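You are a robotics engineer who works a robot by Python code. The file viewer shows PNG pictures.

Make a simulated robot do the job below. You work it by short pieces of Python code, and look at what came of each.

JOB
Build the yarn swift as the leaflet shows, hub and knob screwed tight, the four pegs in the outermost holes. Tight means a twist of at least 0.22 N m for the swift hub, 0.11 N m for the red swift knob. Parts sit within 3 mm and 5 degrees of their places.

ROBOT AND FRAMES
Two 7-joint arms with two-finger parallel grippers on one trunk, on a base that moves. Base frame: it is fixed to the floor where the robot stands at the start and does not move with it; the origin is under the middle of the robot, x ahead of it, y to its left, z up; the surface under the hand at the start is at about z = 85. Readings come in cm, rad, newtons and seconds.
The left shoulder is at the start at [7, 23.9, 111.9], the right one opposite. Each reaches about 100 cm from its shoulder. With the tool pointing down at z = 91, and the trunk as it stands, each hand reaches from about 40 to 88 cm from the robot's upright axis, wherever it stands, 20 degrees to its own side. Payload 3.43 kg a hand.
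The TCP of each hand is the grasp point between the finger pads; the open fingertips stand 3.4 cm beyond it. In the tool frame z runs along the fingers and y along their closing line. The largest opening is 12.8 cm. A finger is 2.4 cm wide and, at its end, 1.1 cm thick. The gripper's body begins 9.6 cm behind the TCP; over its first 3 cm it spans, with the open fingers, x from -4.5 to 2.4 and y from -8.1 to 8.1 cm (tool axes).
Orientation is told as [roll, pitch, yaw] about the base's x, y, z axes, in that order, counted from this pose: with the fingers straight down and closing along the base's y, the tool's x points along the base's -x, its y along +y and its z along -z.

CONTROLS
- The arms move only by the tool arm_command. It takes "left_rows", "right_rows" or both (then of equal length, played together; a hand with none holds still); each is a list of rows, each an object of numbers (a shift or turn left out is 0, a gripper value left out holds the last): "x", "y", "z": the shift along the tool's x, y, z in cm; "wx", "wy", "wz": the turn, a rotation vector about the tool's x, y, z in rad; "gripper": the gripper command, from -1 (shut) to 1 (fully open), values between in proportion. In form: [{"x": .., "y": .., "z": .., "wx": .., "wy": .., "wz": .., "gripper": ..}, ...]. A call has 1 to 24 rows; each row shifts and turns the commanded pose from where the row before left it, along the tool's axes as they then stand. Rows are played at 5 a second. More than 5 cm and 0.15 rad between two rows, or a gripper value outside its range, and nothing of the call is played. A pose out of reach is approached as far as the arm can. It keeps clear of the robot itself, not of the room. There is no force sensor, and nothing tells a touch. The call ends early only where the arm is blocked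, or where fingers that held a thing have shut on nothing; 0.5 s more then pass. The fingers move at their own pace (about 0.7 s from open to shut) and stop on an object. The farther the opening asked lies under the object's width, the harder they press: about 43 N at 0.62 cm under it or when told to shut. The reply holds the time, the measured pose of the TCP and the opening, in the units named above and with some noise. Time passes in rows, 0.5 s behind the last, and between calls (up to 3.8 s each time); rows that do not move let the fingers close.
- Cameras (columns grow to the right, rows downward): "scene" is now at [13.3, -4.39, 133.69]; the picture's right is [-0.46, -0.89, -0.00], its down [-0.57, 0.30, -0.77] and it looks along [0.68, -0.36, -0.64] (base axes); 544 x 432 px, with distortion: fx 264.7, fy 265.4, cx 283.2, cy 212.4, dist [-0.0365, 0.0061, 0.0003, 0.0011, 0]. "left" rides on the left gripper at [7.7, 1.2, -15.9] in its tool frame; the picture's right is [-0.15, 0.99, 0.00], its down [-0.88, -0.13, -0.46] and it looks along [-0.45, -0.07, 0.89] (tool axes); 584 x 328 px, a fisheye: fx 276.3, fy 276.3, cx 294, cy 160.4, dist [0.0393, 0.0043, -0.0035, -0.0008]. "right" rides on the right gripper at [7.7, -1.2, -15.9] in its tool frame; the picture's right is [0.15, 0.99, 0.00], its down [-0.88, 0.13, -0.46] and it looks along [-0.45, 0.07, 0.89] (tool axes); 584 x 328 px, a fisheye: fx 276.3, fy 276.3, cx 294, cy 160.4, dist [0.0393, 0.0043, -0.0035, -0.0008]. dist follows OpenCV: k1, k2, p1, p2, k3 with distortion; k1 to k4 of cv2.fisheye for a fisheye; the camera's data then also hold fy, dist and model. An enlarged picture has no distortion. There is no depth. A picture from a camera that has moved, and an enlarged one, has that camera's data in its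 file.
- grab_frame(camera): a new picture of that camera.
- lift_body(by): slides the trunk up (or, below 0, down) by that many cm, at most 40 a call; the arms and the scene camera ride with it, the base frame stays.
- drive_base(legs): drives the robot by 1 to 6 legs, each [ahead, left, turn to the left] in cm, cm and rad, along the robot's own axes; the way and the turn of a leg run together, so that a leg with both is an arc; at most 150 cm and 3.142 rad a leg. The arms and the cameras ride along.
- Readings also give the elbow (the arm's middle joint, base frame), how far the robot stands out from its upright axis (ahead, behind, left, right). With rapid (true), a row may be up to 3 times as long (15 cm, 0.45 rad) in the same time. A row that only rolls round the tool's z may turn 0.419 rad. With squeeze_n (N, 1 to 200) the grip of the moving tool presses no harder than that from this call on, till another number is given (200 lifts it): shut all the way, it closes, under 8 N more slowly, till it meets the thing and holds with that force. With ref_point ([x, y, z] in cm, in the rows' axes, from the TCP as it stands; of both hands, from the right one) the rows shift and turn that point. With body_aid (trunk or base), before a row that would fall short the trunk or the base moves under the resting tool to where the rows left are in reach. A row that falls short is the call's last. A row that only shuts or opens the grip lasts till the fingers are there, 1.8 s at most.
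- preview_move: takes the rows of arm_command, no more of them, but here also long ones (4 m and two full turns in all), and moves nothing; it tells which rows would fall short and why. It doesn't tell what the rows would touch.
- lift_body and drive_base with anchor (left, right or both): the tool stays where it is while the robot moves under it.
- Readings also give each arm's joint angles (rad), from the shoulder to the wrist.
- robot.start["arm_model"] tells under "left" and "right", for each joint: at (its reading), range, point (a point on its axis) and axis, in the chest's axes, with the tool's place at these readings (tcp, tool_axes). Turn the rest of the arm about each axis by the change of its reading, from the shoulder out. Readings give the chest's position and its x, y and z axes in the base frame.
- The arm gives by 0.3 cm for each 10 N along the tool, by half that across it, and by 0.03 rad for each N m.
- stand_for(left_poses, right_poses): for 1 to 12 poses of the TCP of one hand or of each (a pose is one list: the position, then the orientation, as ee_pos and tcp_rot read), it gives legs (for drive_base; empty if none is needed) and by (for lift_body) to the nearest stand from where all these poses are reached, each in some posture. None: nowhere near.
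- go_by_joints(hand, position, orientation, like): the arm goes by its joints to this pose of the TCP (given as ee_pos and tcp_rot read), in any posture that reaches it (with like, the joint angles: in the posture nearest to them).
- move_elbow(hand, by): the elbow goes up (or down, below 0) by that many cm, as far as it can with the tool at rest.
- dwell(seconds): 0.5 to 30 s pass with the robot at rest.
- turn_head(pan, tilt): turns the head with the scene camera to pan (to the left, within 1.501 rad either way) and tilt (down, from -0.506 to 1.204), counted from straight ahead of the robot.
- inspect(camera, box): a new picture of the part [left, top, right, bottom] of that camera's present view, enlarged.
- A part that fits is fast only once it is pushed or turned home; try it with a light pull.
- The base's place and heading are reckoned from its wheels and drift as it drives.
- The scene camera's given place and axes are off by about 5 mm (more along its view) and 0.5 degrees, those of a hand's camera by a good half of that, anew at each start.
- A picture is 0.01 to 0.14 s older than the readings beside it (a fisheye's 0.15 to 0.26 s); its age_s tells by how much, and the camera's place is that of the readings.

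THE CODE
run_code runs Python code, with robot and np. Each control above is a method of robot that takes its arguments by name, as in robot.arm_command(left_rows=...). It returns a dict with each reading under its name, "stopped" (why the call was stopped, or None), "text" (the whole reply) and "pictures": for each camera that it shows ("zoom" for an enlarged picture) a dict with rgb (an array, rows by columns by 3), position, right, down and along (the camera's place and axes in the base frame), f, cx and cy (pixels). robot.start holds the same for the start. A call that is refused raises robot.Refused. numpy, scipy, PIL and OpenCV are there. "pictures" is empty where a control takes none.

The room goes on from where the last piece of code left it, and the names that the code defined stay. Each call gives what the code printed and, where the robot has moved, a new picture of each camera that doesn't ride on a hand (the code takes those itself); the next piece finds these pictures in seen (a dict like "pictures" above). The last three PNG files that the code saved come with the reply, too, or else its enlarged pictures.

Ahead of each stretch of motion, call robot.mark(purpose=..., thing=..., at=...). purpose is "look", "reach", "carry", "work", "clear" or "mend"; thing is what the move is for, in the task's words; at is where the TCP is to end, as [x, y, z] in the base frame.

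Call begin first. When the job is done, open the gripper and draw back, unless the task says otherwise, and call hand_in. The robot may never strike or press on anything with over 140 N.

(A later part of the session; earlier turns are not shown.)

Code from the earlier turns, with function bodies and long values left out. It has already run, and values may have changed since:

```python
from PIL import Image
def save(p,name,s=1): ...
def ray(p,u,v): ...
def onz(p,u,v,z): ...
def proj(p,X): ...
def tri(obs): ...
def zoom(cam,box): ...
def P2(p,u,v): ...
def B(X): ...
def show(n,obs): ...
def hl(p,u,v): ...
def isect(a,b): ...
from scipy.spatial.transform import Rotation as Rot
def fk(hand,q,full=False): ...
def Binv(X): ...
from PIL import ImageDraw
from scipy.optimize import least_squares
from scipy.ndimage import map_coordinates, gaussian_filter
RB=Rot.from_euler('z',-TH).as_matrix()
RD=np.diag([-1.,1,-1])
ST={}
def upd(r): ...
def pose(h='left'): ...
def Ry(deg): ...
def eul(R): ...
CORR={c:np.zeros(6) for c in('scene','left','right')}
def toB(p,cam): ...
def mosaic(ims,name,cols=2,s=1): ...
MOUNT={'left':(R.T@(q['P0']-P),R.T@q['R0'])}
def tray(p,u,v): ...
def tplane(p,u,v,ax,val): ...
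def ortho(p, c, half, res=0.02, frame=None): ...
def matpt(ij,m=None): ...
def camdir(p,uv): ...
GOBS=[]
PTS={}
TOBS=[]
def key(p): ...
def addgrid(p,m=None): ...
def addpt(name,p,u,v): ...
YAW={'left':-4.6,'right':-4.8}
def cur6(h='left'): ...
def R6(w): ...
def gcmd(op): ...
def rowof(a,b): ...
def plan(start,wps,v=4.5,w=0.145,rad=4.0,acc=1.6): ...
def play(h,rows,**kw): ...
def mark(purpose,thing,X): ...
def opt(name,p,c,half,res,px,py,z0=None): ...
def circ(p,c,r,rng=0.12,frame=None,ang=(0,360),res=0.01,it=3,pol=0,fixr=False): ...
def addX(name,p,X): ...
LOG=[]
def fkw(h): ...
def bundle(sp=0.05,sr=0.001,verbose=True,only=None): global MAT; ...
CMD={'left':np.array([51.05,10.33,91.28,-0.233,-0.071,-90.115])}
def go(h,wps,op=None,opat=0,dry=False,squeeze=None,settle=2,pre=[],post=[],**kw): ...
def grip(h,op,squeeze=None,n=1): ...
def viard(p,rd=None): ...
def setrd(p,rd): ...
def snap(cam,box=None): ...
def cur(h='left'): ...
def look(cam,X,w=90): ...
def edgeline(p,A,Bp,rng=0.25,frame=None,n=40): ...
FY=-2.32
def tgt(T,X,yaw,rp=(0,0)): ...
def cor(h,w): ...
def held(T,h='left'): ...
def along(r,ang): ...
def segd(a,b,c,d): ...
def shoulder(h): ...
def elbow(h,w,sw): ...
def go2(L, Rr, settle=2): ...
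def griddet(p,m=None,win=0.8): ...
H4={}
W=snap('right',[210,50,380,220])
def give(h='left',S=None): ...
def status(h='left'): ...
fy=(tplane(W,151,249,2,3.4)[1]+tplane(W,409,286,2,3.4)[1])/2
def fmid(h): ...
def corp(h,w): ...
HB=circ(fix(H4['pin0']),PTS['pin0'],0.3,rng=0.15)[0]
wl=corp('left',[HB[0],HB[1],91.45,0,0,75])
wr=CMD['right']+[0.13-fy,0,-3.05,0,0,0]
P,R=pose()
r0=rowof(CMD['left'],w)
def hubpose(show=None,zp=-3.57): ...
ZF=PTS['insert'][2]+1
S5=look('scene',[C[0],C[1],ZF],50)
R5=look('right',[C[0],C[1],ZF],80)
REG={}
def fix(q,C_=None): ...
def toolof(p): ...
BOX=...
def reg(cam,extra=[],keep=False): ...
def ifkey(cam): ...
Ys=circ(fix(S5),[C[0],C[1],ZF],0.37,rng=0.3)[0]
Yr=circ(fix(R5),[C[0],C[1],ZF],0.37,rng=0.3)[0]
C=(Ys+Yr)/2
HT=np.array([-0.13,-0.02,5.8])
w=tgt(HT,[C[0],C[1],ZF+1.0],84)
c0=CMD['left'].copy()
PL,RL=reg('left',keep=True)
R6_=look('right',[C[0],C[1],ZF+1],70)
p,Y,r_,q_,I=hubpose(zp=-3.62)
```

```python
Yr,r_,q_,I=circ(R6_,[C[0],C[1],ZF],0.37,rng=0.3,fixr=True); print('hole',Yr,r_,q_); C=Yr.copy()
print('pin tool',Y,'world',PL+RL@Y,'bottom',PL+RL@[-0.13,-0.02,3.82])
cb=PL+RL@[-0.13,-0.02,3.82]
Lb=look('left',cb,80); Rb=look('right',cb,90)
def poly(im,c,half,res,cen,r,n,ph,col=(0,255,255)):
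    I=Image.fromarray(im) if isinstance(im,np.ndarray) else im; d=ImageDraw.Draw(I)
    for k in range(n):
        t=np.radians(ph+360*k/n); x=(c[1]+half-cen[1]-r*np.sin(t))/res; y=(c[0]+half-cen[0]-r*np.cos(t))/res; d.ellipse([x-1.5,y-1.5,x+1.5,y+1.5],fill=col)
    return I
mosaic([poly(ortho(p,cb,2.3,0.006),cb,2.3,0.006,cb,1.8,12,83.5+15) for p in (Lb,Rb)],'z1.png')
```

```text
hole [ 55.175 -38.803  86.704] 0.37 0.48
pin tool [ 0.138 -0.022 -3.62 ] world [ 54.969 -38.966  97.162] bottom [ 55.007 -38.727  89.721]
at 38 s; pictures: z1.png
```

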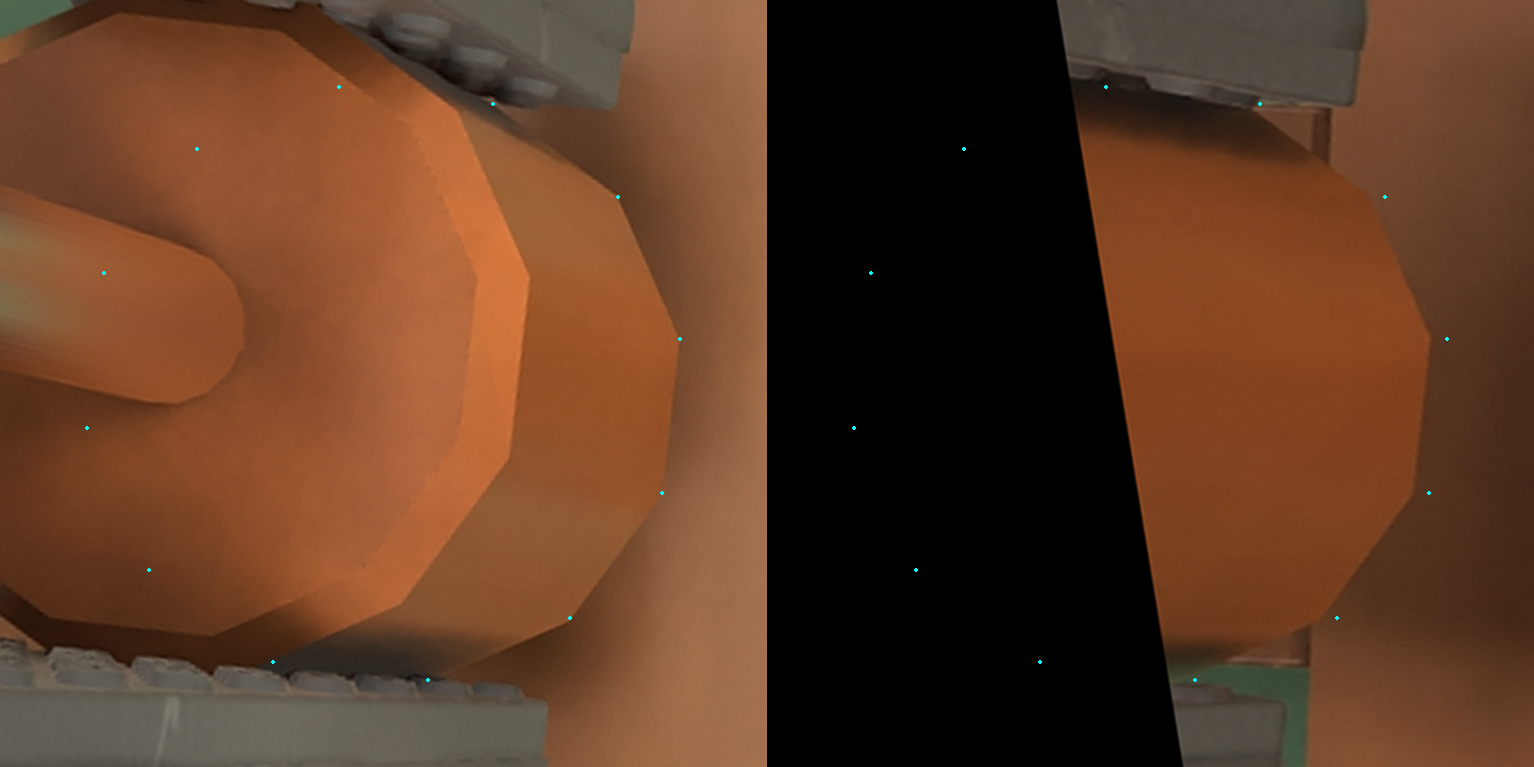

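```python
def vpose(h='left'): return toolof(snap(h,[0,0,60,60]))
def footc(p):
    # centre of the cross from the two bars' edges
    e1=np.array([np.cos(np.radians(FY)),np.sin(np.radians(FY)),0]); e2=np.array([-e1[1],e1[0],0]); c=np.array([C[0],C[1],ZF]); out=[]
    for u,v,rs in((e1,e2,[(4,8),(-8,-4)]),(e2,e1,[(-7,-2.6)])):
        for r0,r1 in rs:
            o=[]
            for s in(-2,2):
                a,b,q=edgeline(p,c+u*r0+v*s,c+u*r1+v*s,0.12); o.append(((a+b)/2-c)@v)
            out.append((round(np.mean(o),3),round(o[1]-o[0],3)))
    return out
print(footc(snap('left',[180,0,410,230])))
HT=np.array([-0.11,-0.02,5.2])
d=np.r_[(C-(PL+RL@HT))[:2],-1.35]; print(d)
go('left',[CMD['left']+np.r_[d,0,0,-4]],v=1.0)
PL,RL=reg('left'); reg('right')
R6_=look('right',[C[0],C[1],ZF+1],70); Yr,r_,q_,I=circ(R6_,[C[0],C[1],ZF],0.37,rng=0.2,fixr=True,pol=1); print('hole',Yr,q_,'stud',PL+RL@HT)
mosaic([R6_,I],'z1.png',2,1.3)
```

```text
[(np.float64(0.027), np.float64(3.991)), (np.float64(0.044), np.float64(4.061)), (np.float64(-0.024), np.float64(3.927))]
[ 0.169 -0.051 -1.35 ]
left t 39.2 pose [ 55.245 -38.781  92.3     0.115   0.115  79.985] open 3.38 give [ 0.27 -0.27 -0.04  0.1   0.26 -0.02] 
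  q [1.318, 0.269, -1.478, 1.747, 1.332, -1.634, 2.939] elbow [ 50.5  -5.1 114.5] chest [-12.31, -30.88, 124.74] 
  4 rows; meas-cmd [-0.039  0.039  0.146  0.115  0.115 -0.015]
reg left n=67 rms=0.48 tool [ 55.124 -38.738  92.439] [ 0.047  0.074 80.312] vis-rd [-0.121  0.043  0.139]
reg right n=91 rms=0.46 tool [ 54.563 -51.788  88.616] [ -0.312  40.055 -92.443] vis-rd [-0.106 -0.054 -0.034]
hole [ 55.16  -38.788  86.704] 0.42 stud [ 55.157 -38.639  87.239]
at 39 s; pictures: scene, z1.png
```

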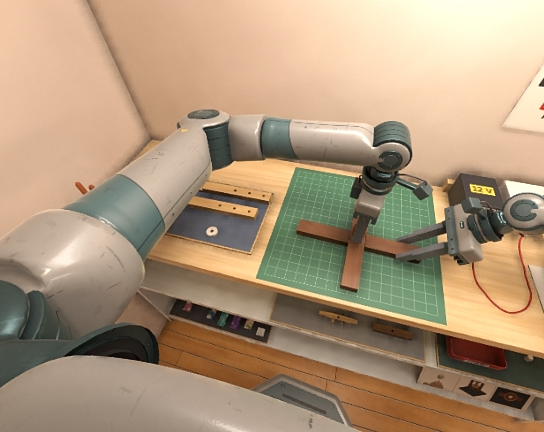

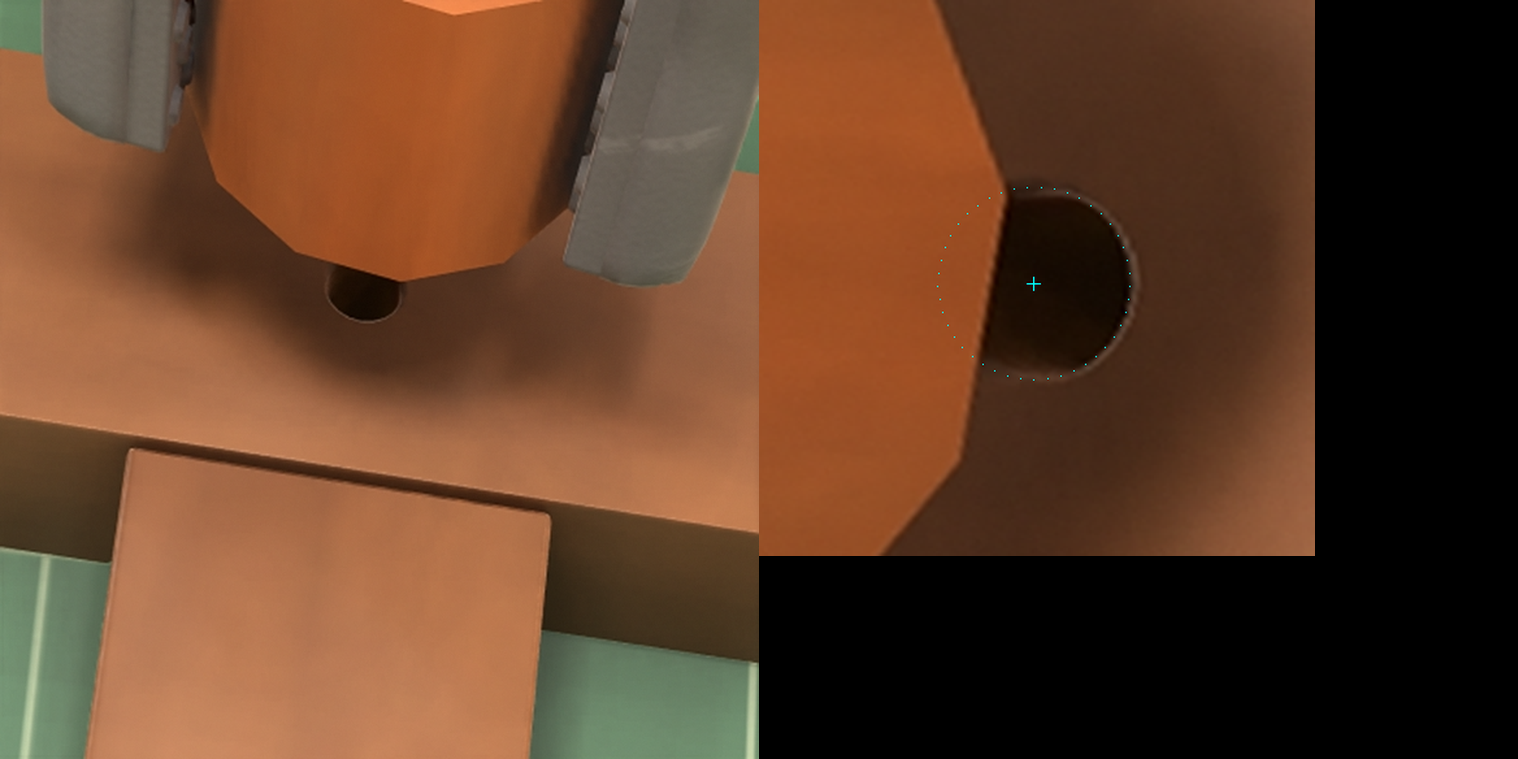

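```python
C=np.array([55.17,-38.79,ZF])
print(footc(snap('left',[180,0,410,230])))
d=np.r_[(C-(PL+RL@HT))[:2],-0.3]; print(d)
go('left',[CMD['left']+np.r_[d,0,0,0]],v=1.0)
PL,RL=reg('left'); print('stud-hole',PL+RL@HT-C); print(footc(snap('left',[180,0,410,230])))
save(look('right',[C[0],C[1],ZF+1],70),'z1.png')
```

```text
[(np.float64(0.017), np.float64(3.994)), (np.float64(0.023), np.float64(4.045)), (np.float64(-0.013), np.float64(3.922))]
[ 0.013 -0.151 -0.3  ]
left t 39.9 pose [ 55.171 -38.965  92.05   -0.      0.115  79.985] open 3.38 give [ 0.21 -0.27 -0.11  0.09  0.23  0.05] 
  q [1.316, 0.265, -1.48, 1.744, 1.328, -1.632, 2.939] elbow [ 50.7  -5.4 114.3] chest [-12.31, -30.88, 124.73] 
  3 rows; meas-cmd [-0.125  0.007  0.196 -0.     0.115 -0.015]
reg left n=63 rms=0.49 tool [ 55.13  -38.84   92.008] [ 0.043  0.118 79.949] vis-rd [-0.041  0.125 -0.042]
stud-hole [-0.007  0.045  0.105]
[(np.float64(0.006), np.float64(3.973)), (np.float64(0.029), np.float64(4.058)), (np.float64(-0.023), np.float64(3.92))]
at 40 s; pictures: scene, z1.png
```

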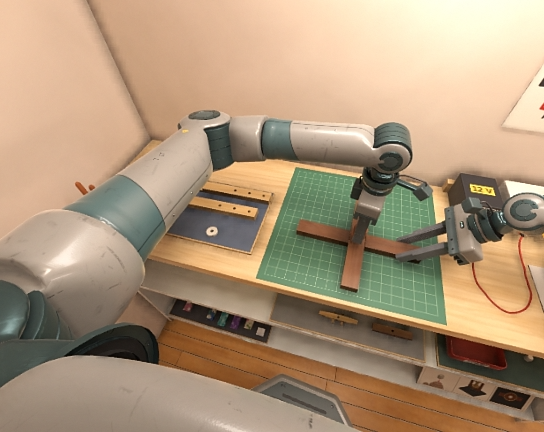

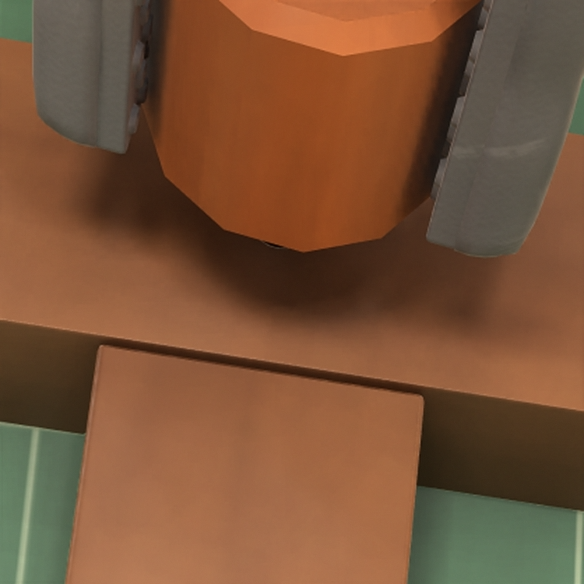

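```python
go('left',[CMD['left']+[0,-0.03,-1.35,0,0,0]],v=0.45)
PL,RL=reg('left'); print('stud-hole',PL+RL@HT-C,'vis-cmd',PL-CMD['left'][:3])
def hubpin(zp=-3.62):
    p=look('left',held([0,0,-1.2]),80); fr=toolof(p); Y,r_,q_,I=circ(p,[-0.1,0,zp],0.3,rng=0.2,frame=fr); print('pin in tool',Y,r_,q_); return p,I
p,I=hubpin()
mosaic([look('right',[C[0],C[1],ZF+1],70),p],'z1.png')
```

```text
left t 41.2 pose [ 55.045 -39.051  90.88   -0.172   0.229  80.042] open 3.38 give [ 0.16 -0.32 -0.13  0.06  0.13  0.01] 
  q [1.299, 0.265, -1.489, 1.738, 1.309, -1.618, 2.936] elbow [ 50.6  -5.1 114.1] chest [-12.35, -30.86, 124.75] 
  6 rows; meas-cmd [-0.252 -0.05   0.376 -0.172  0.229  0.042]
reg left n=58 rms=0.52 tool [ 55.107 -38.907  90.86 ] [-0.074  0.164 79.977] vis-rd [ 0.062  0.144 -0.02 ]
stud-hole [-0.02  -0.028 -1.044] vis-cmd [-0.189  0.094  0.356]
pin in tool [-0.093 -0.019 -3.62 ] 0.303 0.78
at 41 s; pictures: scene, z1.png
```

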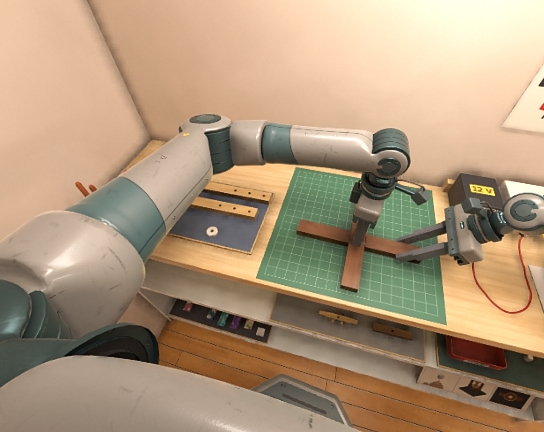

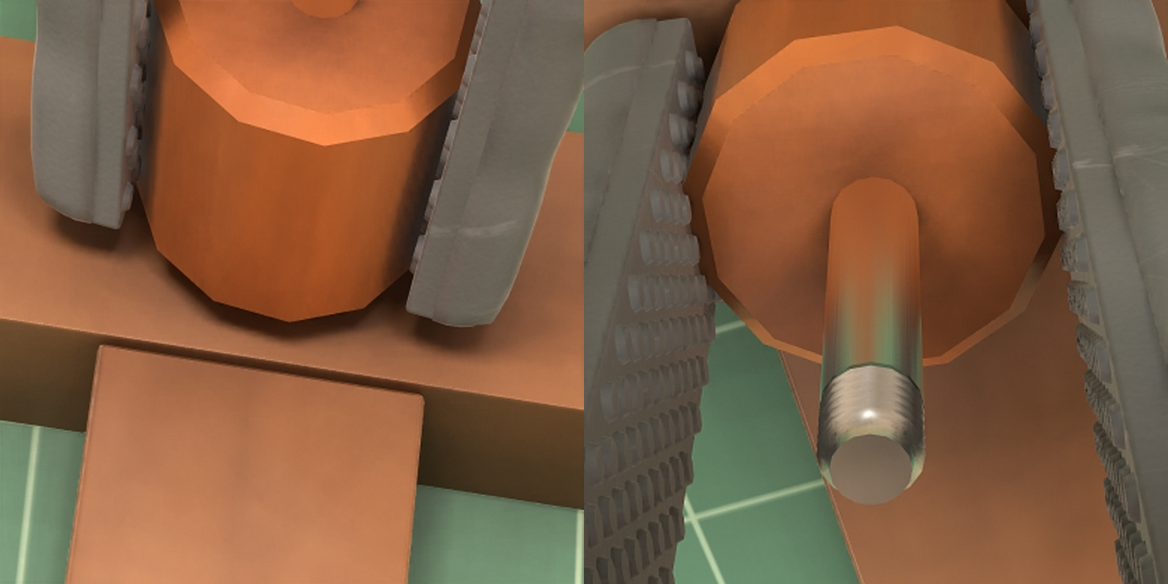

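```python
def twist(deg,ref=(0,0,0),squeeze=None,step=0.35,pre=[],post=[],settle=2,h='left'):
    a=np.radians(deg); n=max(1,int(np.ceil(abs(a)/step))); wts=np.ones(n+1) if n>2 else np.ones(n)
    if n>2: wts[0]=wts[-1]=0.5
    rows=list(pre)+[{'wz':float(a*x/wts.sum())} for x in wts]+list(post)+[{'x':0.0}]*settle
    kw={}
    if squeeze: kw['squeeze_n']=squeeze
    if np.any(ref): kw['ref_point']=[float(x) for x in ref]
    r=play(h,rows,**kw); w=CMD[h].copy(); X=w[:3]+R6(w)@np.array(ref,float); w[5]-=deg; w[:3]=X-R6(w)@np.array(ref,float)
    if r['stopped']: status(h); raise RuntimeError('stopped')
    CMD[h]=w; YAW[h]=w[5]; c=status(h); print('  meas-cmd',c-w); return c
REF=(-0.1,-0.02,0)
mark('work','swift hub',[C[0],C[1],90.5])
twist(165,REF,squeeze=14)
PL,RL=reg('left'); print('stud-hole',PL+RL@HT-C,'vis-cmd',PL-CMD['left'][:3])
p,I=hubpin()
mosaic([look('right',[C[0],C[1],ZF+1],70),p],'z1.png')
```

```text
left t 43.8 pose [ 55.192 -38.836  90.81   -0.172  -0.229 -84.912] open 3.38 give [ 0.32 -0.23 -0.23 -0.05  0.14  0.04] 
  q [1.435, 0.265, -1.669, 1.735, 1.419, -1.459, 0.086] elbow [ 51.6  -5.3 118.8] chest [-12.38, -30.85, 124.79] 
  meas-cmd [-0.153 -0.031  0.306 -0.172 -0.229  0.088]
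reg left n=58 rms=0.55 tool [ 55.133 -38.744  90.805] [ -0.182  -0.041 -83.169] vis-rd [-0.059  0.092 -0.005]
stud-hole [-0.06  -0.071 -1.098] vis-cmd [-0.212  0.061  0.302]
pin in tool [-0.103 -0.024 -3.62 ] 0.301 0.94
at 44 s; pictures: scene, z1.png
```

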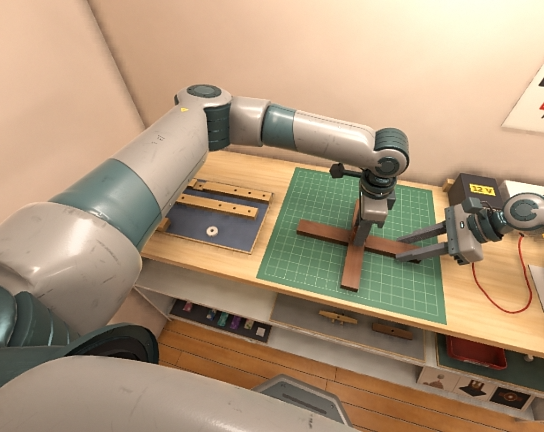

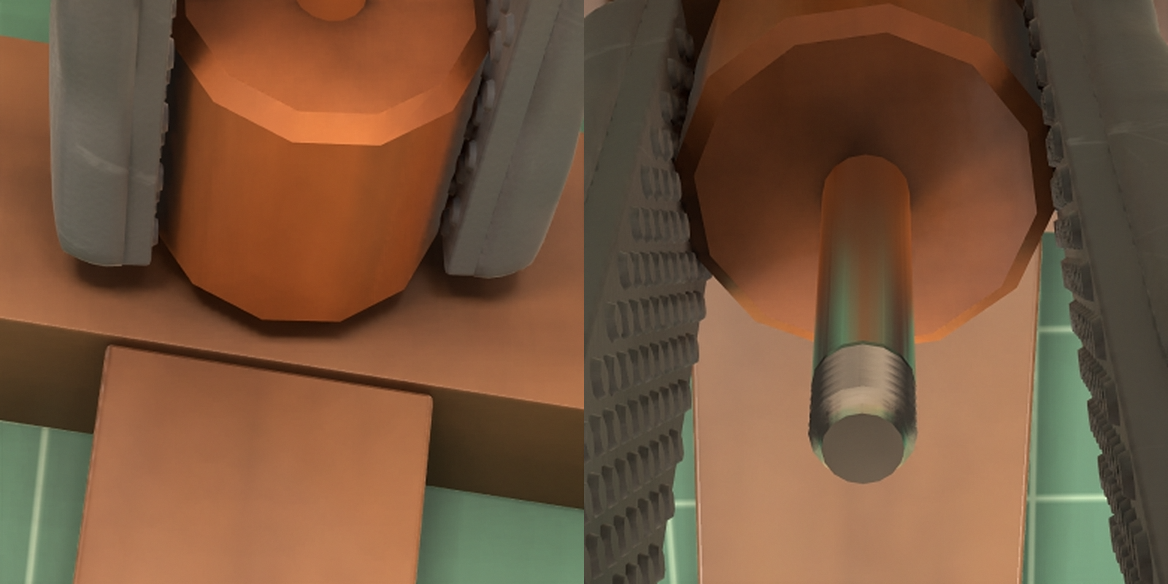

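```python
twist(165,REF,settle=3)
def hubstate():
    global PL,RL
    PL,RL=reg('left'); print('stud-hole',PL+RL@HT-C,'vis-cmd',PL-CMD['left'][:3])
    p,I=hubpin(); rr=look('right',[C[0],C[1],ZF+1],70)
    mosaic([rr,p],'z1.png'); return p,rr
p,rr=hubstate()
```

```text
left t 46.4 pose [  55.177  -39.005   90.78     0.115   -0.115 -250.049] open 3.38 give [ 0.19 -0.27 -0.19  0.24  0.2  -0.01] 
  q [1.518, 0.25, -1.78, 1.731, 1.482, -1.358, -2.784] elbow [ 52.   -5.9 121.6] chest [-12.36, -30.88, 124.77] 
  meas-cmd [-0.171  0.002  0.276  0.115 -0.115 -0.049]
reg left n=60 rms=0.46 tool [ 55.213 -38.917  90.751] [  0.124  -0.074 110.192] vis-rd [ 0.035  0.088 -0.029]
stud-hole [ 0.011 -0.015 -1.152] vis-cmd [-0.136  0.09   0.248]
pin in tool [-0.126 -0.007 -3.62 ] 0.301 0.95
at 46 s; pictures: scene, z1.png
```

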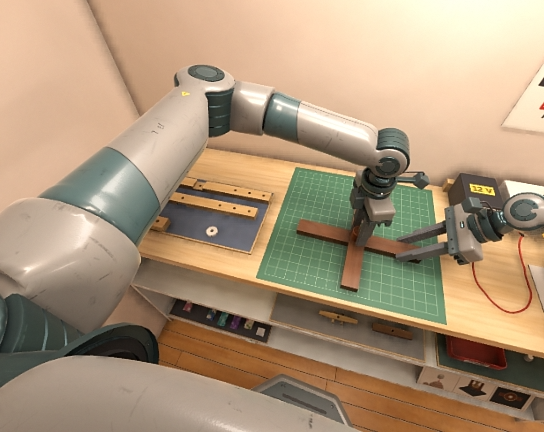

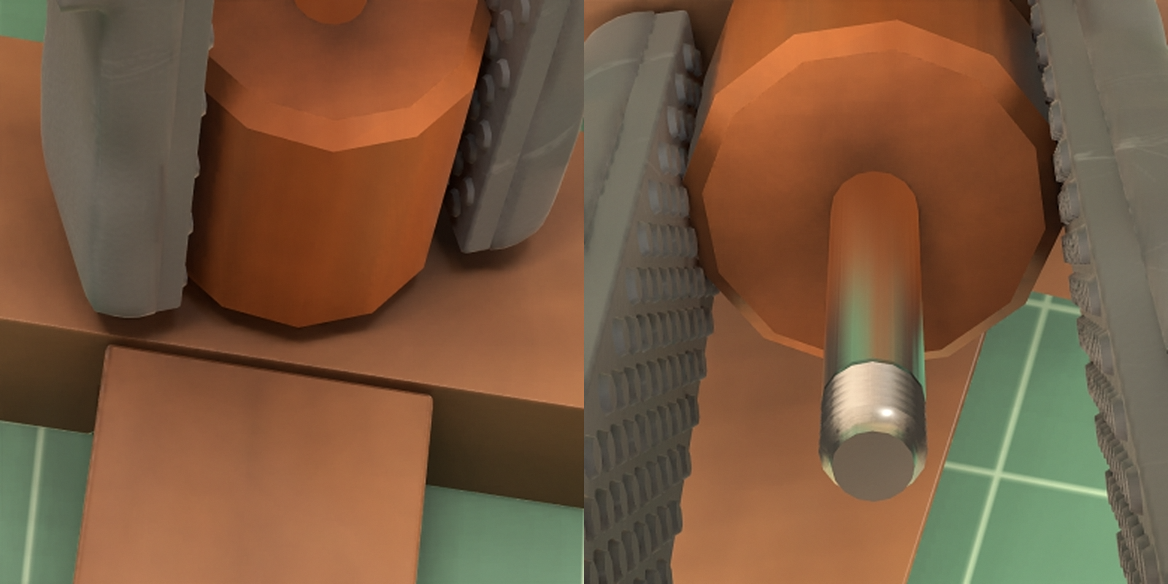

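```python
def fitpoly(p,c,r,n,ph,angs,frame=None,free=(0,1,3),rng=0.12,it=3):
    # fit a horizontal n-gon (centre c, circumradius r, phase ph deg) to edges; params x,y,z,phase,r
    x=np.r_[c,ph,r].astype(float); img=gaussian_filter(p['rgb'].astype(float),(0.7,0.7,0)); th=np.radians(angs); D=np.stack([np.cos(th),np.sin(th)],1)
    def rad_(x,t): return x[4]*np.cos(np.pi/n)/np.cos((t-np.radians(x[3]))%(2*np.pi/n)-np.pi/n)
    o=p['position'] if frame is None else frame[1].T@(p['position']-frame[0])
    for k in range(it):
        s=np.arange(-1,1,0.02)*rng/(1+k); G=x[:2]+D[:,None]*(rad_(x,th)[:,None]+s)[...,None]; G=np.concatenate([G,np.full(G.shape[:2]+(1,),x[2])],-1); W=G.reshape(-1,3)
        if frame is not None: W=W@frame[1].T+frame[0]
        uv=proj(p,W).reshape(len(th),len(s),2); pr=np.stack([map_coordinates(img[...,ch],[uv[...,1],uv[...,0]],order=1) for ch in range(3)],-1)
        g=np.linalg.norm(np.gradient(gaussian_filter(pr,(0,3,0)),axis=1),axis=2); E=G[np.arange(len(th)),g.argmax(1)]
        def res(y):
            z=x.copy(); z[list(free)]=y; F=o+(E-o)*(z[2]-o[2])/(E[0,2]-o[2]); v=F[:,:2]-z[:2]
            return np.linalg.norm(v,axis=1)-rad_(z,np.arctan2(v[:,1],v[:,0]))
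        best=None
        for dph in ((0,120/n,240/n) if (k==0 and 3 in free) else (0,)):
            x0=x.copy(); x0[3]+=dph; s_=least_squares(res,x0[list(free)],loss='cauchy',f_scale=0.01)
            if best is None or s_.cost<best.cost: best=s_
        x[list(free)]=best.x
    x[3]%=360/n
    return x,round(float(np.mean(np.abs(best.fun)<0.012)),2)
def hubgap():
    reg('right'); rr=look('right',[C[0],C[1],ZF+1],70)
    e1=np.array([np.cos(np.radians(FY)),np.sin(np.radians(FY)),0]); e2=np.array([-e1[1],e1[0],0])
    x,q=fitpoly(rr,[C[0],C[1],ZF+0.15],1.8,12,0,np.arange(-145,-40,1.5),free=(0,2,3),rng=0.25); print('hub bottom',x,q,'gap',round(x[2]-ZF,3))
    return rr,x
rr,x=hubgap()
def hubphase(z=0.85):
    p=look('left',held([0,0,0.5]),80); x,q=fitpoly(p,[0,0,z],1.6,12,15,np.r_[np.arange(-150,150,2)],frame=toolof(p),free=(0,1,2,3),rng=0.15); print('hub top in tool',x,q); return p,x
p,x=hubphase()
print(footc(snap('left',[180,0,410,230])))
```

```text
reg right n=91 rms=0.46 tool [ 54.555 -51.81   88.612] [ -0.262  40.055 -92.555] vis-rd [-0.112 -0.053 -0.028]
hub bottom [ 55.193 -38.79   87.039   5.309   1.8  ] 0.87 gap 0.336
hub top in tool [-0.085  0.001  0.721 14.726  1.6  ] 0.98
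[(np.float64(-0.007), np.float64(3.992)), (np.float64(-0.011), np.float64(4.037)), (np.float64(0.014), np.float64(3.913))]
at 46 s; pictures: 283_zoom.png, 284_zoom.png, 285_zoom.png
```

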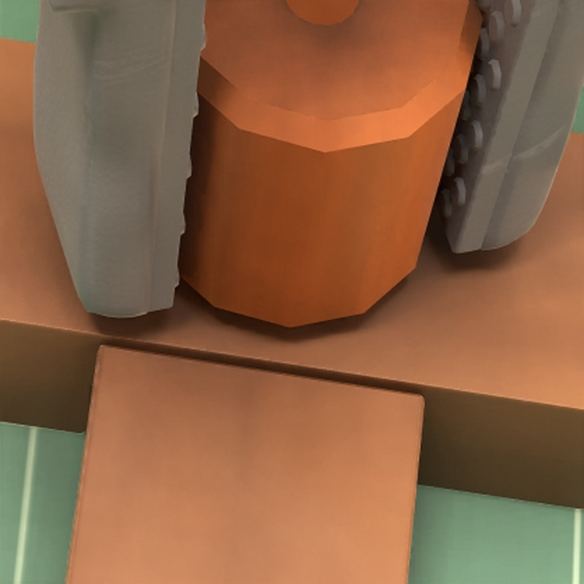

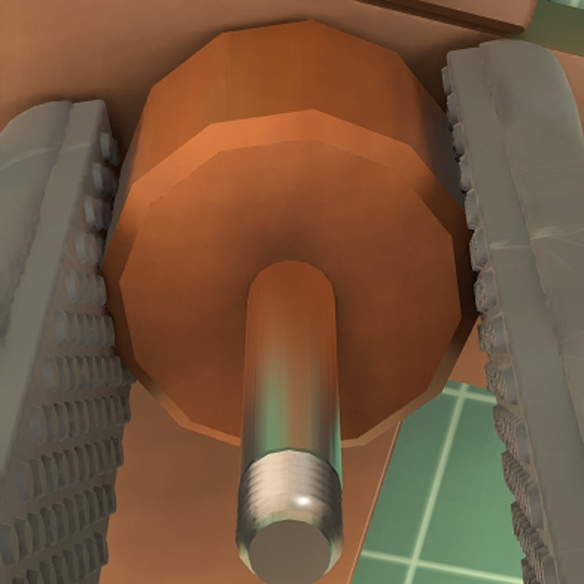

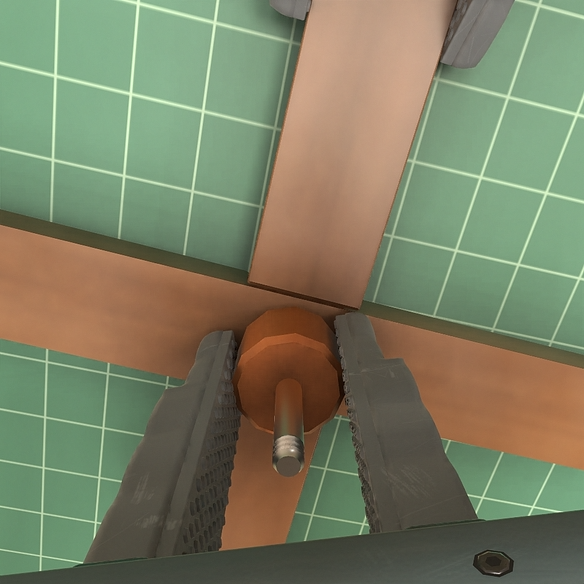

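```python
def rewind(deg,op,shift=None,squeeze=None):
    r0={'gripper':gcmd(op)}; pre=[r0]
    if shift is not None:
        w=CMD['left']+np.r_[shift,0,0,0]; pre.append(rowof(CMD['left'],w)); CMD['left']=w
    return twist(-deg,step=0.41,pre=pre,post=[{'x':0.0},{'gripper':-1}],settle=0,squeeze=squeeze)
sh=R6(CMD['left'])@np.array(REF)+[0,0,0.3]
rewind(330,5.0,sh,squeeze=12)
twist(330,step=0.38,settle=3)
rr,x=hubgap(); p,x=hubphase(1.0); mosaic([rr,p],'z1.png')
```

```text
left t 52.4 pose [ 55.256 -38.961  90.85    0.172  -0.115  79.985] open 3.44 give [ 0.27 -0.24 -0.42  0.13  0.21  0.04] 
  q [1.319, 0.264, -1.511, 1.733, 1.328, -1.604, 2.937] elbow [ 50.6  -5.2 114.3] chest [-12.33, -30.92, 124.9] 
  meas-cmd [-0.077 -0.054  0.046  0.172 -0.115 -0.015]
left t 57.1 pose [  55.08   -38.981   90.78     0.115   -0.172 -250.049] open 3.44 give [ 0.08 -0.31 -0.36  0.1   0.2  -0.05] 
  q [1.522, 0.25, -1.782, 1.733, 1.485, -1.36, -2.782] elbow [ 51.8  -5.9 122.3] chest [-12.31, -30.93, 124.85] 
  meas-cmd [-0.253 -0.075 -0.024  0.115 -0.172 -0.049]
reg right n=91 rms=0.46 tool [ 54.58  -51.807  88.614] [ -0.387  40.156 -92.624] vis-rd [-0.119 -0.052 -0.036]
hub bottom [ 55.209 -38.79   86.973   5.76    1.8  ] 0.9 gap 0.27
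hub top in tool [-0.041 -0.001  0.846 14.233  1.6  ] 0.97
at 57 s; pictures: scene, z1.png
```

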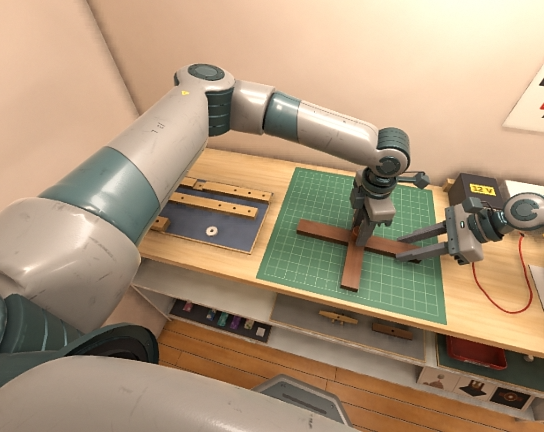

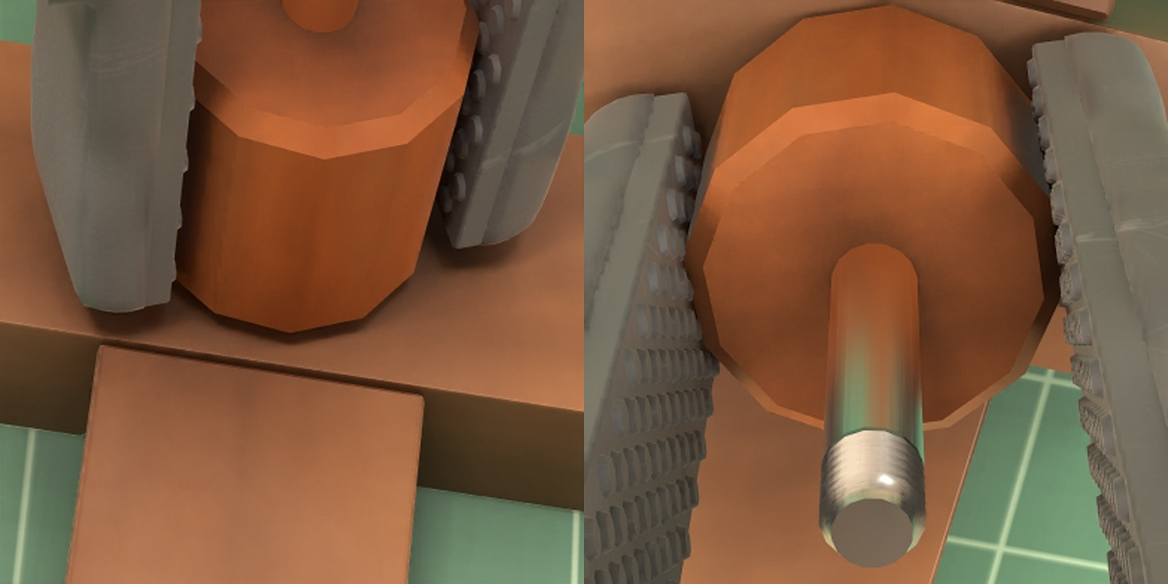

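```python
def stroke(deg,dz=0.1,**kw):
    pre=[]
    if dz: w=CMD['left']+[0,0,-dz,0,0,0]; pre=[rowof(CMD['left'],w)]; CMD['left']=w
    return twist(deg,pre=pre,settle=3,**kw)
rewind(330,5.0,[0,0,0.08],squeeze=12)
stroke(330,0.12,step=0.38)
rr,x=hubgap(); p,x=hubphase(1.0); mosaic([rr,p],'z1.png')
PL,RL=reg('left'); print('hub top',PL+RL@x[:3]); print(footc(snap('left',[180,0,410,230])))
```

```text
left t 63.1 pose [ 55.263 -38.849  91.03    0.172   0.     79.87 ] open 3.43 give [ 0.17 -0.17 -0.4   0.22  0.2  -0.09] 
  q [1.328, 0.269, -1.517, 1.735, 1.337, -1.595, 2.936] elbow [ 50.6  -5.  115.1] chest [-12.35, -31.0, 124.85] 
  meas-cmd [-0.07   0.057  0.146  0.172  0.    -0.13 ]
left t 68.0 pose [  55.196  -38.921   90.97     0.115   -0.229 -250.107] open 3.41 give [ 0.33 -0.17 -0.22  0.28  0.15  0.03] 
  q [1.531, 0.248, -1.792, 1.733, 1.494, -1.349, -2.784] elbow [ 51.7  -6.1 122.2] chest [-12.43, -30.89, 124.8] 
  meas-cmd [-0.138 -0.015  0.206  0.115 -0.229 -0.107]
reg right n=91 rms=0.46 tool [ 54.56  -51.807  88.609] [ -0.33   40.113 -92.488] vis-rd [-0.111 -0.041 -0.031]
hub bottom [ 55.175 -38.79   86.862   5.727   1.8  ] 0.9 gap 0.159
hub top in tool [ 0.021 -0.002  1.068 14.095  1.6  ] 0.95
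reg left n=62 rms=0.46 tool [ 55.162 -38.815  90.909] [  0.141  -0.228 109.867] vis-rd [-0.034  0.107 -0.061]
hub top [ 55.167 -38.831  89.841]
[(np.float64(-0.018), np.float64(3.991)), (np.float64(0.0), np.float64(4.0)), (np.float64(0.008), np.float64(3.907))]
at 68 s; pictures: scene, z1.png
```

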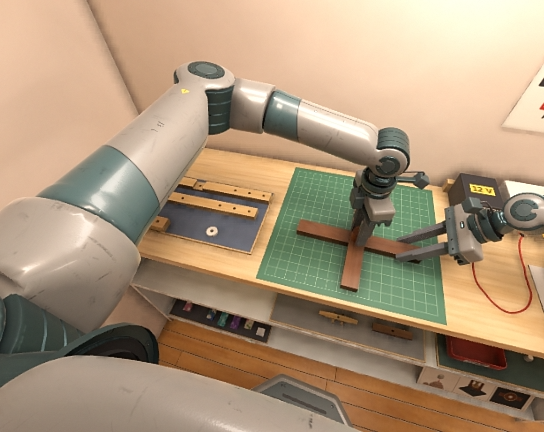

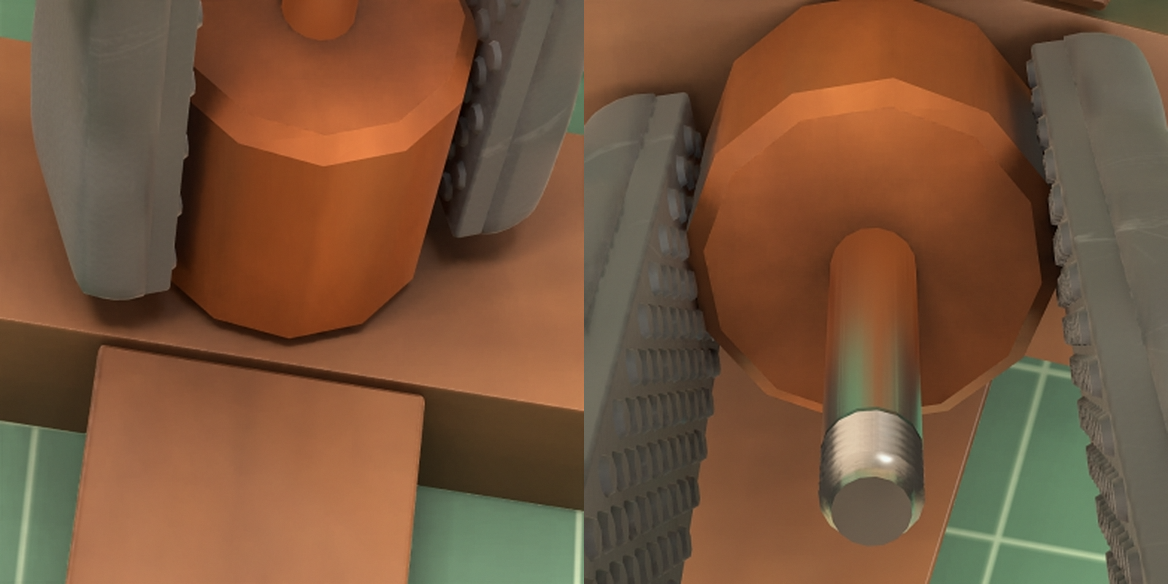

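```python
rewind(330,5.0,None,squeeze=12)
p,x0=hubphase(1.0)
for k,(d_,dz) in enumerate([(230,0.06),(100,0)]):
    c=stroke(d_,dz,step=0.38); p,x=hubphase(1.0)
    if abs(x[3]-x0[3])>2 or give()[5]>0.3: print('resists'); break
rr,xg=hubgap(); mosaic([rr,p],'z1.png')
```

```text
left t 73.8 pose [ 55.347 -38.944  90.85    0.057  -0.172  79.928] open 3.43 give [ 0.52 -0.15 -0.19  0.24  0.13 -0.01] 
  q [1.323, 0.264, -1.52, 1.735, 1.33, -1.595, 2.941] elbow [ 50.8  -5.3 114.9] chest [-12.4, -30.91, 124.78] 
  meas-cmd [ 0.013 -0.037  0.086  0.057 -0.172 -0.072]
hub top in tool [-0.073 -0.004  0.971 14.345  1.6  ] 0.95
left t 77.1 pose [  55.174  -38.92    90.77    -0.172   -0.057 -150.   ] open 3.43 give [ 0.27 -0.26 -0.25  0.1   0.22 -0.07] 
  q [1.484, 0.257, -1.733, 1.735, 1.454, -1.405, -1.038] elbow [ 51.9  -5.6 120.4] chest [-12.37, -30.91, 124.78] 
  meas-cmd [-0.16  -0.014  0.066 -0.172 -0.057 -0.   ]
hub top in tool [-0.051 -0.005  0.94  13.937  1.6  ] 1.0
left t 79.0 pose [  55.141  -38.945   90.73     0.      -0.115 -249.992] open 3.43 give [ 0.32 -0.2  -0.28  0.21  0.21  0.2 ] 
  q [1.527, 0.248, -1.792, 1.737, 1.485, -1.349, -2.779] elbow [ 51.8  -5.9 122.3] chest [-12.38, -30.9, 124.82] 
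  meas-cmd [-0.193 -0.038  0.026  0.    -0.115  0.008]
hub top in tool [-0.058 -0.005  0.949 14.101  1.6  ] 0.97
reg right n=91 rms=0.46 tool [ 54.555 -51.778  88.608] [ -0.298  40.048 -92.36 ] vis-rd [-0.123 -0.047 -0.032]
hub bottom [ 55.135 -38.79   86.805   6.378   1.8  ] 0.69 gap 0.101
at 79 s; pictures: scene, z1.png
```

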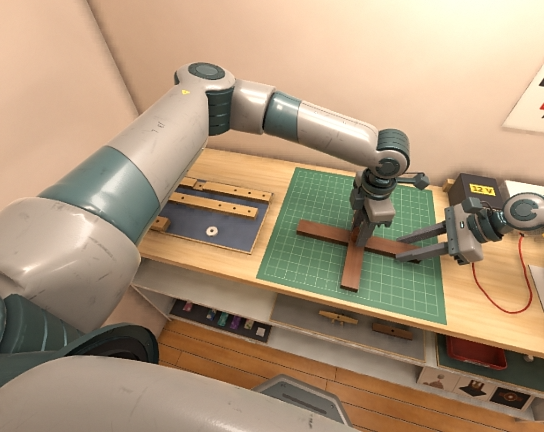

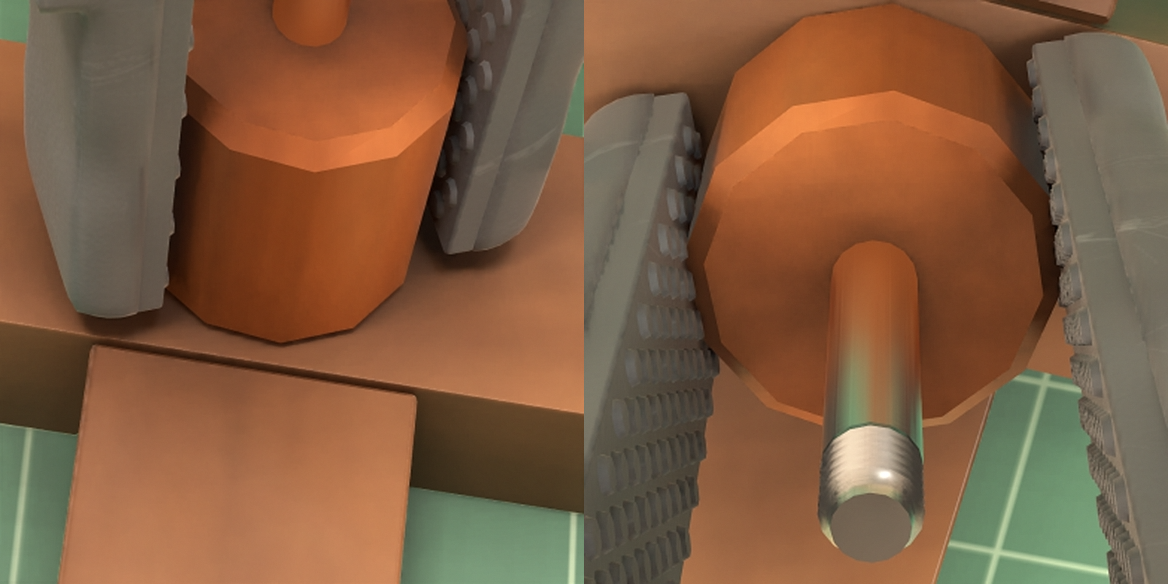

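```python
rewind(330,5.0,None,squeeze=12)
p,x0=hubphase(1.0)
for k,(d_,dz) in enumerate([(70,0.05),(40,0),(40,0),(40,0),(40,0),(40,0),(40,0)]):
    c=stroke(d_,dz,step=0.3); p,x=hubphase(1.0)
    if abs(x[3]-x0[3])>1.5 or give()[5]>0.33 or abs(ST['left_opening']-3.43)>0.035: print('resists'); break
rr,xg=hubgap(); mosaic([rr,p],'z1.png'); status('right')
```

```text
left t 85.0 pose [ 55.168 -38.933  90.75    0.115   0.057  79.985] open 3.43 give [ 0.27 -0.24 -0.25  0.13  0.19 -0.05] 
  q [1.326, 0.267, -1.525, 1.735, 1.333, -1.588, 2.941] elbow [ 50.8  -5.  114.8] chest [-12.38, -30.91, 124.8] 
  meas-cmd [-0.165 -0.027  0.046  0.115  0.057 -0.015]
hub top in tool [-0.03  -0.006  0.957 14.348  1.6  ] 0.98
left t 87.1 pose [ 55.191 -38.934  90.73    0.      0.344   9.798] open 3.43 give [ 0.3  -0.22 -0.28 -0.04  0.37 -0.08] 
  q [1.384, 0.265, -1.602, 1.731, 1.379, -1.522, 1.73] elbow [ 51.1  -5.3 116.8] chest [-12.42, -30.88, 124.81] 
  meas-cmd [-0.143 -0.028  0.076  0.     0.344 -0.202]
hub top in tool [-0.031  0.002  0.949 14.273  1.6  ] 0.99
left t 88.6 pose [ 55.196 -38.921  90.72   -0.057   0.229 -30.08 ] open 3.43 give [ 0.23 -0.27 -0.28  0.11  0.21 -0.01] 
  q [1.419, 0.265, -1.646, 1.731, 1.407, -1.482, 1.038] elbow [ 51.6  -5.3 118.2] chest [-12.4, -30.9, 124.74] 
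  meas-cmd [-0.138 -0.015  0.066 -0.057  0.229 -0.08 ]
hub top in tool [-0.021 -0.002  0.935 14.12   1.6  ] 1.0
left t 90.1 pose [ 55.254 -38.853  90.69   -0.057   0.344 -69.729] open 3.5 give [ 0.28 -0.2  -0.3   0.24  0.23 -0.01] 
  q [1.44, 0.26, -1.679, 1.728, 1.421, -1.454, 0.351] elbow [ 51.4  -5.4 119.4] chest [-12.38, -30.84, 124.92] 
  meas-cmd [-0.08   0.053  0.036 -0.057  0.344  0.271]
hub top in tool [-0.008 -0.003  0.921  1.52   1.6  ] 0.99
resists
reg right n=91 rms=0.44 tool [ 54.557 -51.793  88.619] [ -0.203  40.107 -92.608] vis-rd [-0.12  -0.04  -0.031]
hub bottom [ 55.172 -38.79   86.731  19.844   1.8  ] 0.43 gap 0.027
right t 90.1 pose [ 54.677 -51.753  88.65   -0.172  40.05  -92.533] open 3.95 give [ 0.24 -0.24 -0.35  0.06  0.26  0.06] 
  q [1.632, 0.784, -2.176, 1.824, -0.929, 0.517, -1.124] elbow [ 35.1 -88.4 124.9] chest [-12.38, -30.84, 124.92]
at 90 s; pictures: scene, z1.png
```

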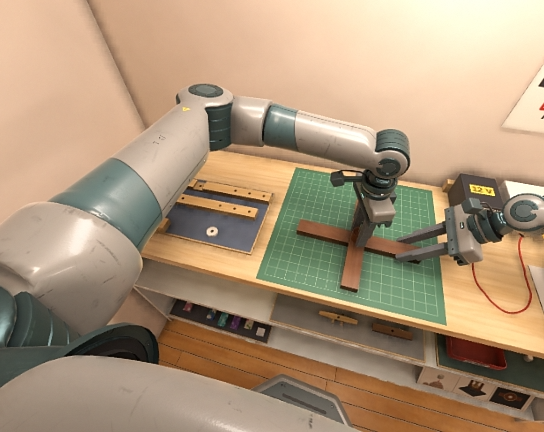

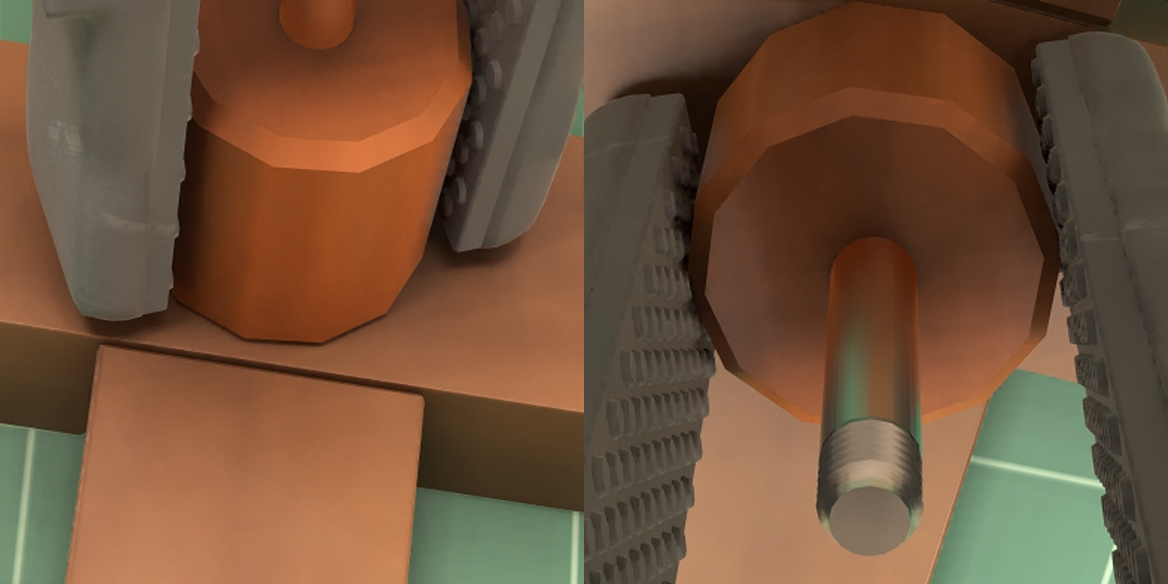

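```python
def hubtq():
    global PL,RL
    PL,RL=reg('left'); p,x=hubphase(0.95); yv=eul(RL)[2]; dv=(yv-CMD['left'][5]+180)%360-180
    print('vis yaw-cmd',round(dv,3),'rd yaw-cmd',round(cur6()[5]-CMD['left'][5],3),'hub world phase',round((yv-x[3])%30,2)); return p
hubtq()
twist(8,squeeze=24,step=0.05,pre=[{'gripper':-1},{'x':0.0}],settle=2)
p=hubtq(); status('right')
```

```text
reg left n=62 rms=0.53 tool [ 55.203 -38.796  90.68 ] [ -0.092   0.225 -69.407] vis-rd [-0.05   0.057 -0.01 ]
hub top in tool [-0.009 -0.003  0.926  1.496  1.6  ] 1.0
vis yaw-cmd 0.593 rd yaw-cmd 0.271 hub world phase 19.1
left t 91.8 pose [ 55.239 -38.87   90.69    0.      0.115 -77.636] open 3.49 give [ 0.28 -0.26 -0.23  0.02  0.21 -0.06] 
  q [1.45, 0.26, -1.693, 1.731, 1.426, -1.442, 0.218] elbow [ 51.4  -5.7 119.3] chest [-12.39, -30.85, 124.87] 
  meas-cmd [-0.094  0.036  0.036  0.     0.115  0.364]
reg left n=61 rms=0.54 tool [ 55.197 -38.825  90.678] [ -0.002   0.142 -77.182] vis-rd [-0.042  0.046 -0.012]
hub top in tool [ 0.005 -0.001  0.925 26.717  1.6  ] 0.99
vis yaw-cmd 0.818 rd yaw-cmd 0.364 hub world phase 16.1
right t 91.8 pose [ 54.658 -51.761  88.65   -0.229  40.164 -92.705] open 3.95 give [ 0.25 -0.26 -0.34  0.16  0.29 -0.01] 
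  q [1.634, 0.784, -2.178, 1.826, -0.929, 0.515, -1.122] elbow [ 35.1 -88.4 124.9] chest [-12.39, -30.85, 124.87]
at 92 s; pictures: scene, 350_zoom.png, 351_zoom.png, 352_zoom.png
```

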